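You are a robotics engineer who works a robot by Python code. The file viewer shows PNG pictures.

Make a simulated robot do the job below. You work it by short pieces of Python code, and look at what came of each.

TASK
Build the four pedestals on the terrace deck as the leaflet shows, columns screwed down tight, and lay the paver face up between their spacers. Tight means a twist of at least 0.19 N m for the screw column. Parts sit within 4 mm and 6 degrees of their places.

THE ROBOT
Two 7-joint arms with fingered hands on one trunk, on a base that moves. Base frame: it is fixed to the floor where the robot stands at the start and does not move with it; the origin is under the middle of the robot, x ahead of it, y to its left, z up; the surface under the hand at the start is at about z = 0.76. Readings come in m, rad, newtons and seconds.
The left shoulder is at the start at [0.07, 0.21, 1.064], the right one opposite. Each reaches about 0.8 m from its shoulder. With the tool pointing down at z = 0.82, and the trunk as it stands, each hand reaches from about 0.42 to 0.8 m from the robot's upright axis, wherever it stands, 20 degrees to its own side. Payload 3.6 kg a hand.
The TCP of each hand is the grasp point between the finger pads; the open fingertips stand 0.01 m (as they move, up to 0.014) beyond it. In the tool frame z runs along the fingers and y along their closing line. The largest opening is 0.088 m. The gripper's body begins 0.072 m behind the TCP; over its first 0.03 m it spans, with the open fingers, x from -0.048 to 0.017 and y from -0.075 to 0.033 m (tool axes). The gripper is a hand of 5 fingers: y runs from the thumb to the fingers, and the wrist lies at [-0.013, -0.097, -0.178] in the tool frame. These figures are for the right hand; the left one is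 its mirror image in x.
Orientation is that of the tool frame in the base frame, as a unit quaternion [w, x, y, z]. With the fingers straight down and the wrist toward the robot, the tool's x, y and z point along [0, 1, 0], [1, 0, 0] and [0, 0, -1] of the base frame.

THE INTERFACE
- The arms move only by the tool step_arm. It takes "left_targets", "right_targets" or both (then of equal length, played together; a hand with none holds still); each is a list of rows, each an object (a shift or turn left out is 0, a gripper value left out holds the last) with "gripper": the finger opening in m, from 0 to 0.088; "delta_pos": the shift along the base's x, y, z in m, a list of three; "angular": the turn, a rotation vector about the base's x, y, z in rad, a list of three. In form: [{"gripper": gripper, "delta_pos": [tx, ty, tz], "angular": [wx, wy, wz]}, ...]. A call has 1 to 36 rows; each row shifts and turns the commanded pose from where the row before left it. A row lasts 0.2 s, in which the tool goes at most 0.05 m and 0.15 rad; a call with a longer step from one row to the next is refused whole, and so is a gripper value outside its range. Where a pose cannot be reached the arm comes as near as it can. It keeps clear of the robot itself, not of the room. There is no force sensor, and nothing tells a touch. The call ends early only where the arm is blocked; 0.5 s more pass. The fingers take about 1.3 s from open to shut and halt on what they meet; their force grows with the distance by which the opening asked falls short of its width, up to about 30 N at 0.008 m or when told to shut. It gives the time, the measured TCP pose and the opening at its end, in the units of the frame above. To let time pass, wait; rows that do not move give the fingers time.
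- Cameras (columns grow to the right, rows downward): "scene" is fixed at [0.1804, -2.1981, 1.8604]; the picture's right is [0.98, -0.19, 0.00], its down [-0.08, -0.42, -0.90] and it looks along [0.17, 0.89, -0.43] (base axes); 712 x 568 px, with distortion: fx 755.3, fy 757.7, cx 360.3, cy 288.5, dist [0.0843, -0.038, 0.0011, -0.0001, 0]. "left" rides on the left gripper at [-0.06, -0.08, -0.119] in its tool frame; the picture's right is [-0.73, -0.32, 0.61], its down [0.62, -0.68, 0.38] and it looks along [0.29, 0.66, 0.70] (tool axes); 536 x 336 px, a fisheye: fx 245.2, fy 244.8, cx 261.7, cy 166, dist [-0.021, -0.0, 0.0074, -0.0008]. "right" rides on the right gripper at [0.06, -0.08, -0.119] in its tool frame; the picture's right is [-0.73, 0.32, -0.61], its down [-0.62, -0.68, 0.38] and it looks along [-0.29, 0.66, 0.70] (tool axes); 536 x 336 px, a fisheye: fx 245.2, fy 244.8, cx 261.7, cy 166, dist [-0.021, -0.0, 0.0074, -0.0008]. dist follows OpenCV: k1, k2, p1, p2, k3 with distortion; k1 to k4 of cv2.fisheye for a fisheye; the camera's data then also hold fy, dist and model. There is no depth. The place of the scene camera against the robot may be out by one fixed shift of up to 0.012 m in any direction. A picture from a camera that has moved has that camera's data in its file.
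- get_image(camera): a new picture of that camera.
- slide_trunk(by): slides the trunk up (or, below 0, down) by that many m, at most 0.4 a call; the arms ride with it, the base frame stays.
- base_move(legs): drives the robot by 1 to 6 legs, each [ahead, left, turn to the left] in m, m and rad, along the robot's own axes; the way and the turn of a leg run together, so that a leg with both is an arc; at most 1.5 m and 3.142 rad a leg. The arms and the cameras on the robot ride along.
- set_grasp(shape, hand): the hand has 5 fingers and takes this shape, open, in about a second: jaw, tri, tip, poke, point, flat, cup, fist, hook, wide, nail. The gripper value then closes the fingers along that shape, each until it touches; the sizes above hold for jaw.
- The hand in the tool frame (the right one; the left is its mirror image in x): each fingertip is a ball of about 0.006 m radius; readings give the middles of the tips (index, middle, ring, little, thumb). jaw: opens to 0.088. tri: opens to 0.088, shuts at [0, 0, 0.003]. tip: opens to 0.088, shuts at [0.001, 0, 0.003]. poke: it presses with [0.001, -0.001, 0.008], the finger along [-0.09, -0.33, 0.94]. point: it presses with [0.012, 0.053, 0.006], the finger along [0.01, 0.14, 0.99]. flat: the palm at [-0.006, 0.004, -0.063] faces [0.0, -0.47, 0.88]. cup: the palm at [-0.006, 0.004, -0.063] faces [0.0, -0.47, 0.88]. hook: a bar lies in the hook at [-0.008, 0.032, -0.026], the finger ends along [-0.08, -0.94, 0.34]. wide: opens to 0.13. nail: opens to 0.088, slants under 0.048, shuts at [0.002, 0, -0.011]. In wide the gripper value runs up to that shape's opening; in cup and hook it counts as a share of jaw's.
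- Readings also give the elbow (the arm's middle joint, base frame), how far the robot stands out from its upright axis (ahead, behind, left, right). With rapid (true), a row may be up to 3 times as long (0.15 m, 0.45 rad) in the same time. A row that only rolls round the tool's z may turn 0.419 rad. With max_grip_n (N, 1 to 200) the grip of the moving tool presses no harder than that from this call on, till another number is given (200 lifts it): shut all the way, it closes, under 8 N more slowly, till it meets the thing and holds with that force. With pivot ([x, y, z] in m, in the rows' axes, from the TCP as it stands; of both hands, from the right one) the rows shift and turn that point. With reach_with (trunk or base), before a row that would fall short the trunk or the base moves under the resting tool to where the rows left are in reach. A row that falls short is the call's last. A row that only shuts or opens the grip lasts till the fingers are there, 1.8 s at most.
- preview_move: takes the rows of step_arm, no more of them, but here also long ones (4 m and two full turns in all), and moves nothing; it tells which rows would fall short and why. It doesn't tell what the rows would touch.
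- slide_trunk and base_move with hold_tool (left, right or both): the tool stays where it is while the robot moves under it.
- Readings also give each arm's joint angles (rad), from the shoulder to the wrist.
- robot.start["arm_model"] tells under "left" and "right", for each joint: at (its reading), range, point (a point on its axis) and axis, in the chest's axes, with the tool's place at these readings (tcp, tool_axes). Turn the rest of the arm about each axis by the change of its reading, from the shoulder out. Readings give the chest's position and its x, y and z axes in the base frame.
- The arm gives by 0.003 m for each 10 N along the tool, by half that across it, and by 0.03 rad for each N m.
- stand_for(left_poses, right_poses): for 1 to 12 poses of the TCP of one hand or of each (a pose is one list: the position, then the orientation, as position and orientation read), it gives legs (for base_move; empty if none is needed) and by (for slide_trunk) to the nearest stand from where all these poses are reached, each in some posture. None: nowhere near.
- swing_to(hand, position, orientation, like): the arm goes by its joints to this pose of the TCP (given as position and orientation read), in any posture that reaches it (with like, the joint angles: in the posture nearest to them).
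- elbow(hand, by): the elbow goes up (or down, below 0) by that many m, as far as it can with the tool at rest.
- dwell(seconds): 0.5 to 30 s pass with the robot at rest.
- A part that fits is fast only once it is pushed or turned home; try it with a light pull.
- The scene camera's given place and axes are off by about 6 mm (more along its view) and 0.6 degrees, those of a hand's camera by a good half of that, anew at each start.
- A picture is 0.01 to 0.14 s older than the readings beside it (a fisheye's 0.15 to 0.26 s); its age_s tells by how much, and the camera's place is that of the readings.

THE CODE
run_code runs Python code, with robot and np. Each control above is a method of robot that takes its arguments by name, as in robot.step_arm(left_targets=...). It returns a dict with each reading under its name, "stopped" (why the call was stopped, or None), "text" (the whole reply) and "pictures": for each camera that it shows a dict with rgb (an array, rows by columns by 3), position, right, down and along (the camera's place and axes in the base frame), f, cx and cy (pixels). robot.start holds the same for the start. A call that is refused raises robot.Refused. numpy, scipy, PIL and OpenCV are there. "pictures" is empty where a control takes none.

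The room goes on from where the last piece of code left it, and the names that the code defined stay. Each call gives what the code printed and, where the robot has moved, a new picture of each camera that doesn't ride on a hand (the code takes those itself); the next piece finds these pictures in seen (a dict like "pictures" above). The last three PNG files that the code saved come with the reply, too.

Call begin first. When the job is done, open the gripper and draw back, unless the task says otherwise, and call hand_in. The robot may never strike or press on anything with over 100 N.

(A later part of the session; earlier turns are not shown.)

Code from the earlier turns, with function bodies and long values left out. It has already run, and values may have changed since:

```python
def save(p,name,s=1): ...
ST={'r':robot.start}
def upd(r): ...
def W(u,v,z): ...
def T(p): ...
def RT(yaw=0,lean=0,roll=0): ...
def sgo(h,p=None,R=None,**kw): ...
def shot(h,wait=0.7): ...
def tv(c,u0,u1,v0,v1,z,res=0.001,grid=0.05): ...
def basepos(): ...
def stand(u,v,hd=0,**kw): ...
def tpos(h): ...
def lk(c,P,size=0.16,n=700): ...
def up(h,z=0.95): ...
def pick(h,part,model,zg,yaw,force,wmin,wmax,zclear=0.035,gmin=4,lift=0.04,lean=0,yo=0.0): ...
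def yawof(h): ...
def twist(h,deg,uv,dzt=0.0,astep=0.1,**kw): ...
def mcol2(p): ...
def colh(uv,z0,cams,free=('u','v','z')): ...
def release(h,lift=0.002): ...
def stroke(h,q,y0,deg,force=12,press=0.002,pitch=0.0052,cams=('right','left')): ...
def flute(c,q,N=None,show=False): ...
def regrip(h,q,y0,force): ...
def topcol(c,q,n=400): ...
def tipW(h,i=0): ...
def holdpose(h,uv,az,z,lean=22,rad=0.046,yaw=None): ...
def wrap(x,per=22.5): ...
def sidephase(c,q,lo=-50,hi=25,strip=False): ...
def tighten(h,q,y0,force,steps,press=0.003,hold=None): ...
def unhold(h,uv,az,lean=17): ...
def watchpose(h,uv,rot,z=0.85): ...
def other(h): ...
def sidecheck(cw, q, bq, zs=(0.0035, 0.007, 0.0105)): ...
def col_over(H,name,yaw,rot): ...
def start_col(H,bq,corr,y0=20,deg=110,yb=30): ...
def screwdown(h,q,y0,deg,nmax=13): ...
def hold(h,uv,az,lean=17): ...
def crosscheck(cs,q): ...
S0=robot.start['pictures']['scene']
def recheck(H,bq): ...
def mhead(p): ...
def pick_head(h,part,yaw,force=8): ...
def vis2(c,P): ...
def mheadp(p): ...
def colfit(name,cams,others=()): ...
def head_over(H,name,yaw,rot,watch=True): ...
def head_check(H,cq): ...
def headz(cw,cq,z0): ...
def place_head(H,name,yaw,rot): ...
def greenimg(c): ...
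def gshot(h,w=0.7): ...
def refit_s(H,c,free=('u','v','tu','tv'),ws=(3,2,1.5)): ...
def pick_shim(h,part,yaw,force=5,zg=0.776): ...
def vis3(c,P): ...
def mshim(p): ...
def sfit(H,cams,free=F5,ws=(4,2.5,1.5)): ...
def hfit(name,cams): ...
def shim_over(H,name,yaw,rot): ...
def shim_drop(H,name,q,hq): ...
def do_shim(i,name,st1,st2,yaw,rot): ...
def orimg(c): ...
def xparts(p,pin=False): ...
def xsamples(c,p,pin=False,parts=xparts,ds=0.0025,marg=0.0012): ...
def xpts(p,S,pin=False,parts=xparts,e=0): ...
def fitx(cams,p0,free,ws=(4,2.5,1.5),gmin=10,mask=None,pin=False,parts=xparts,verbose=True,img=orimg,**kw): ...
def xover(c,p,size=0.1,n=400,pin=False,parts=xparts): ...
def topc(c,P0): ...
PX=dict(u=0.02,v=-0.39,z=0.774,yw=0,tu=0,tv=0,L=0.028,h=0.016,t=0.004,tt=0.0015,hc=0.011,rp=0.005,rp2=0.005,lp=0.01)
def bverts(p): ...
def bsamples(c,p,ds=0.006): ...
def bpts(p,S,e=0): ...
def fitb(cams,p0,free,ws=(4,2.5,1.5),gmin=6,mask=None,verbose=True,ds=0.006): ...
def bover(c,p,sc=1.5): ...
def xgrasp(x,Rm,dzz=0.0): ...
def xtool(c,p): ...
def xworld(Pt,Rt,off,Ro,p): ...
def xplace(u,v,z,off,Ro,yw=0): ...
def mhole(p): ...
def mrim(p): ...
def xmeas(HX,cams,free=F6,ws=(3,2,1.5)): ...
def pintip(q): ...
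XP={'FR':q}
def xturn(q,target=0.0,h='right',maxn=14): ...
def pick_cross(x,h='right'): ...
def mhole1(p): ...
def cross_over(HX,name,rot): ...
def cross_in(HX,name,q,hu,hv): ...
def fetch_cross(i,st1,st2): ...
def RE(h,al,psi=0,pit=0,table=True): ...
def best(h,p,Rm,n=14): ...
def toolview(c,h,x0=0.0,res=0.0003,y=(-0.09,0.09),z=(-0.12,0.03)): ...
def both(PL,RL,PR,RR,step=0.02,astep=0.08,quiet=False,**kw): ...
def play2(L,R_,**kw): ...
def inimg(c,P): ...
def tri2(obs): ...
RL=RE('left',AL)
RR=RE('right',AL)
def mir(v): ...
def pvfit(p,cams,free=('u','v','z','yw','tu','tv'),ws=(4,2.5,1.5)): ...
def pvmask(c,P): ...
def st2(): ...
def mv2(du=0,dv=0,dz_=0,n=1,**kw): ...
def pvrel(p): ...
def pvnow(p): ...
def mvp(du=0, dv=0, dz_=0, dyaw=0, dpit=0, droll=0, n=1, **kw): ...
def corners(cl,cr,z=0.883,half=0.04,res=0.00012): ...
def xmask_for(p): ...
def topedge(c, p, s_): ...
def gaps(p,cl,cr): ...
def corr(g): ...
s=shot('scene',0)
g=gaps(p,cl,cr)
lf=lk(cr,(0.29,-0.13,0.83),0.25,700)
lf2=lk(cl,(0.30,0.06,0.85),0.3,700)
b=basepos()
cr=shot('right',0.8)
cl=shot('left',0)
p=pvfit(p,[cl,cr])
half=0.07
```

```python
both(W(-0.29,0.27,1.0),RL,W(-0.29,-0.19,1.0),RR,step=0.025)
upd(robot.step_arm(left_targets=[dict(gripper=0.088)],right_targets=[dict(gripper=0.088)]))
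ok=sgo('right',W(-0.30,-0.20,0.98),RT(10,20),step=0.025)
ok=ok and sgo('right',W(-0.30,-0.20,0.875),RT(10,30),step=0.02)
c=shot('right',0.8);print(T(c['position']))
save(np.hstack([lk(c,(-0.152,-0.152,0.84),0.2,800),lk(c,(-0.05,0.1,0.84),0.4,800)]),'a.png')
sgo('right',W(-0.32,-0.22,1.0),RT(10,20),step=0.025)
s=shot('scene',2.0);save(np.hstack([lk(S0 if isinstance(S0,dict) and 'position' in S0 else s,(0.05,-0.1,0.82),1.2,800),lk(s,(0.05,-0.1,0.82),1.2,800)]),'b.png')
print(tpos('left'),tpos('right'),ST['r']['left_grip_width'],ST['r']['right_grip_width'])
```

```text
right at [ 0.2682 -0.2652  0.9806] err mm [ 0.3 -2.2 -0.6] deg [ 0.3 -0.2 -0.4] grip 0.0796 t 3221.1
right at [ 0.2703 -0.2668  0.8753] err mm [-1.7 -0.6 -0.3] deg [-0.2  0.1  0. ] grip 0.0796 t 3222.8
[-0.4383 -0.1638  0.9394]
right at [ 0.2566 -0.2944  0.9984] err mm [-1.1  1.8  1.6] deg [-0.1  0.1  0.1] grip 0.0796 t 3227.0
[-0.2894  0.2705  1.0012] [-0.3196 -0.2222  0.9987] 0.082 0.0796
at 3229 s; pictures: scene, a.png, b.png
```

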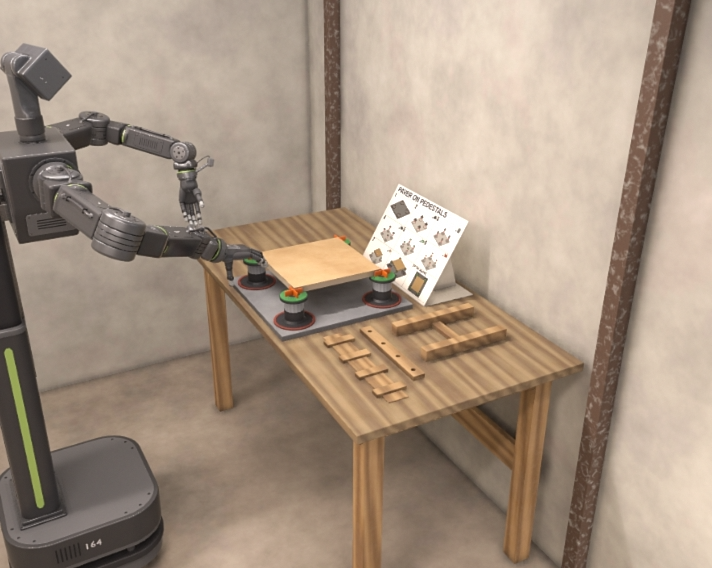

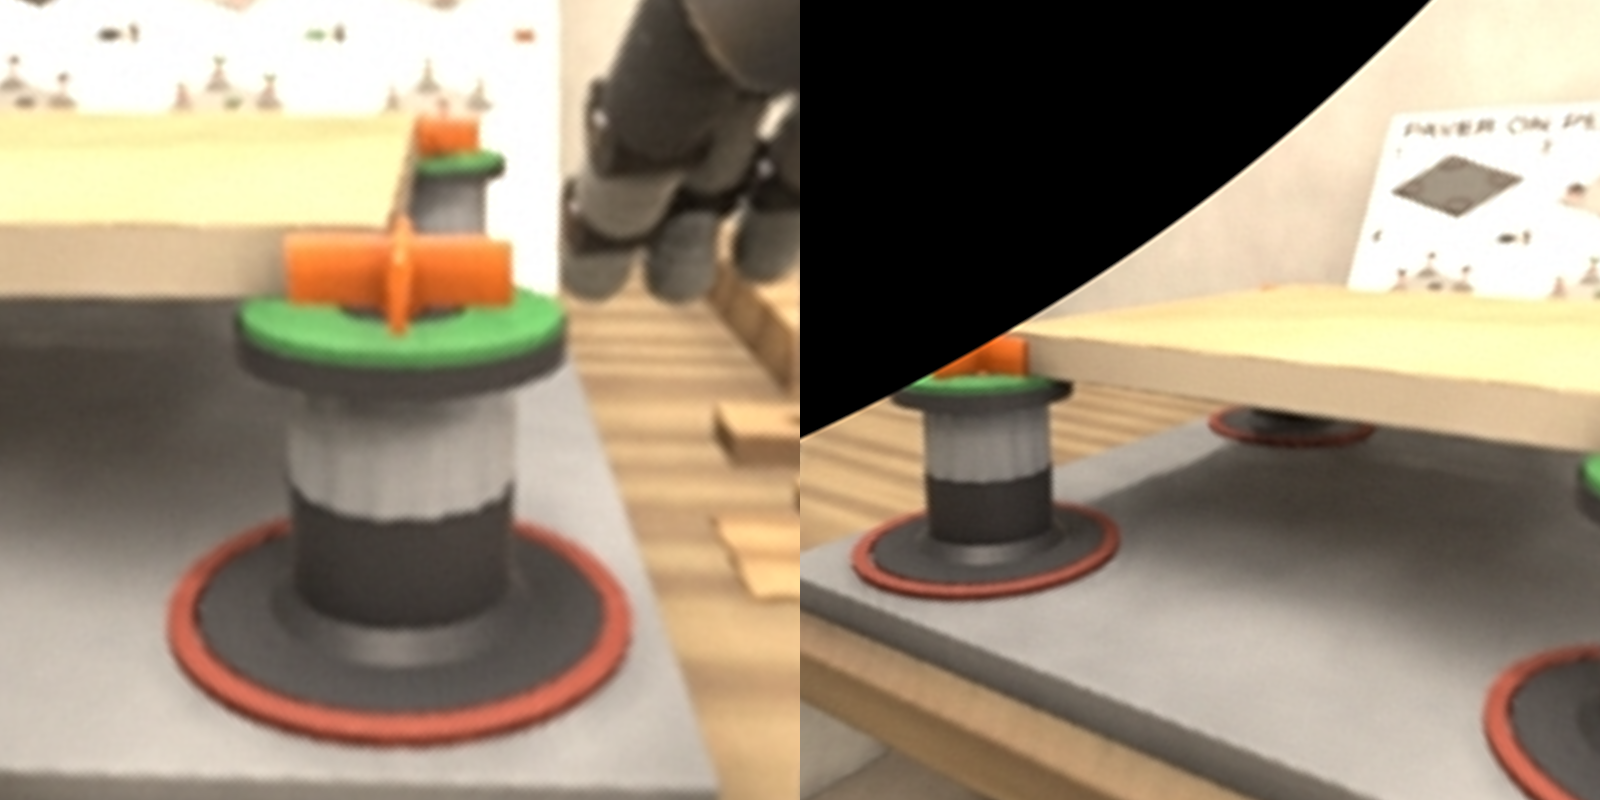

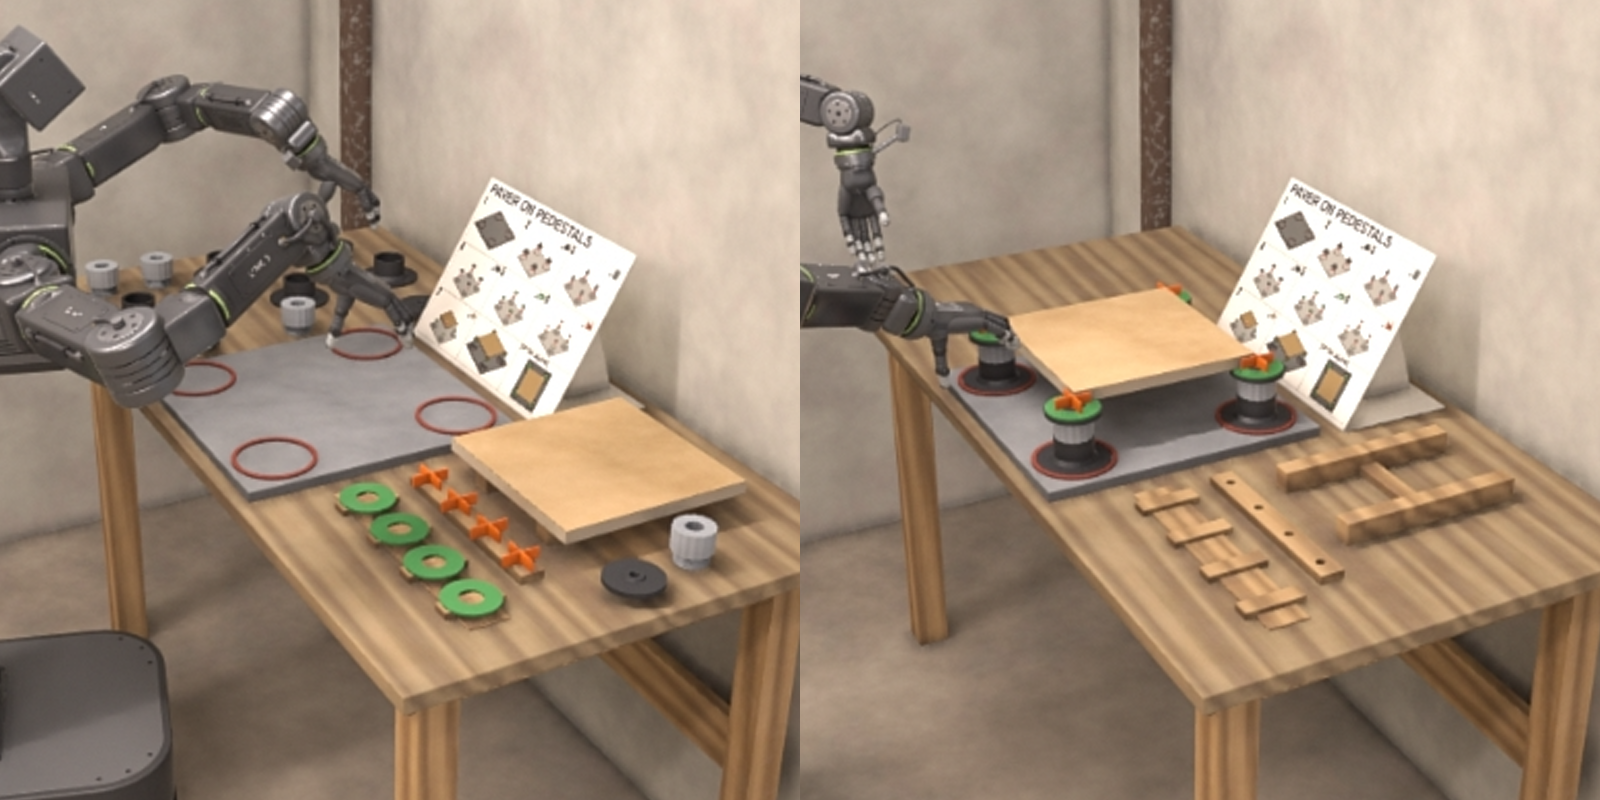

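Request:
hand_in()

```text
Handed in.
```

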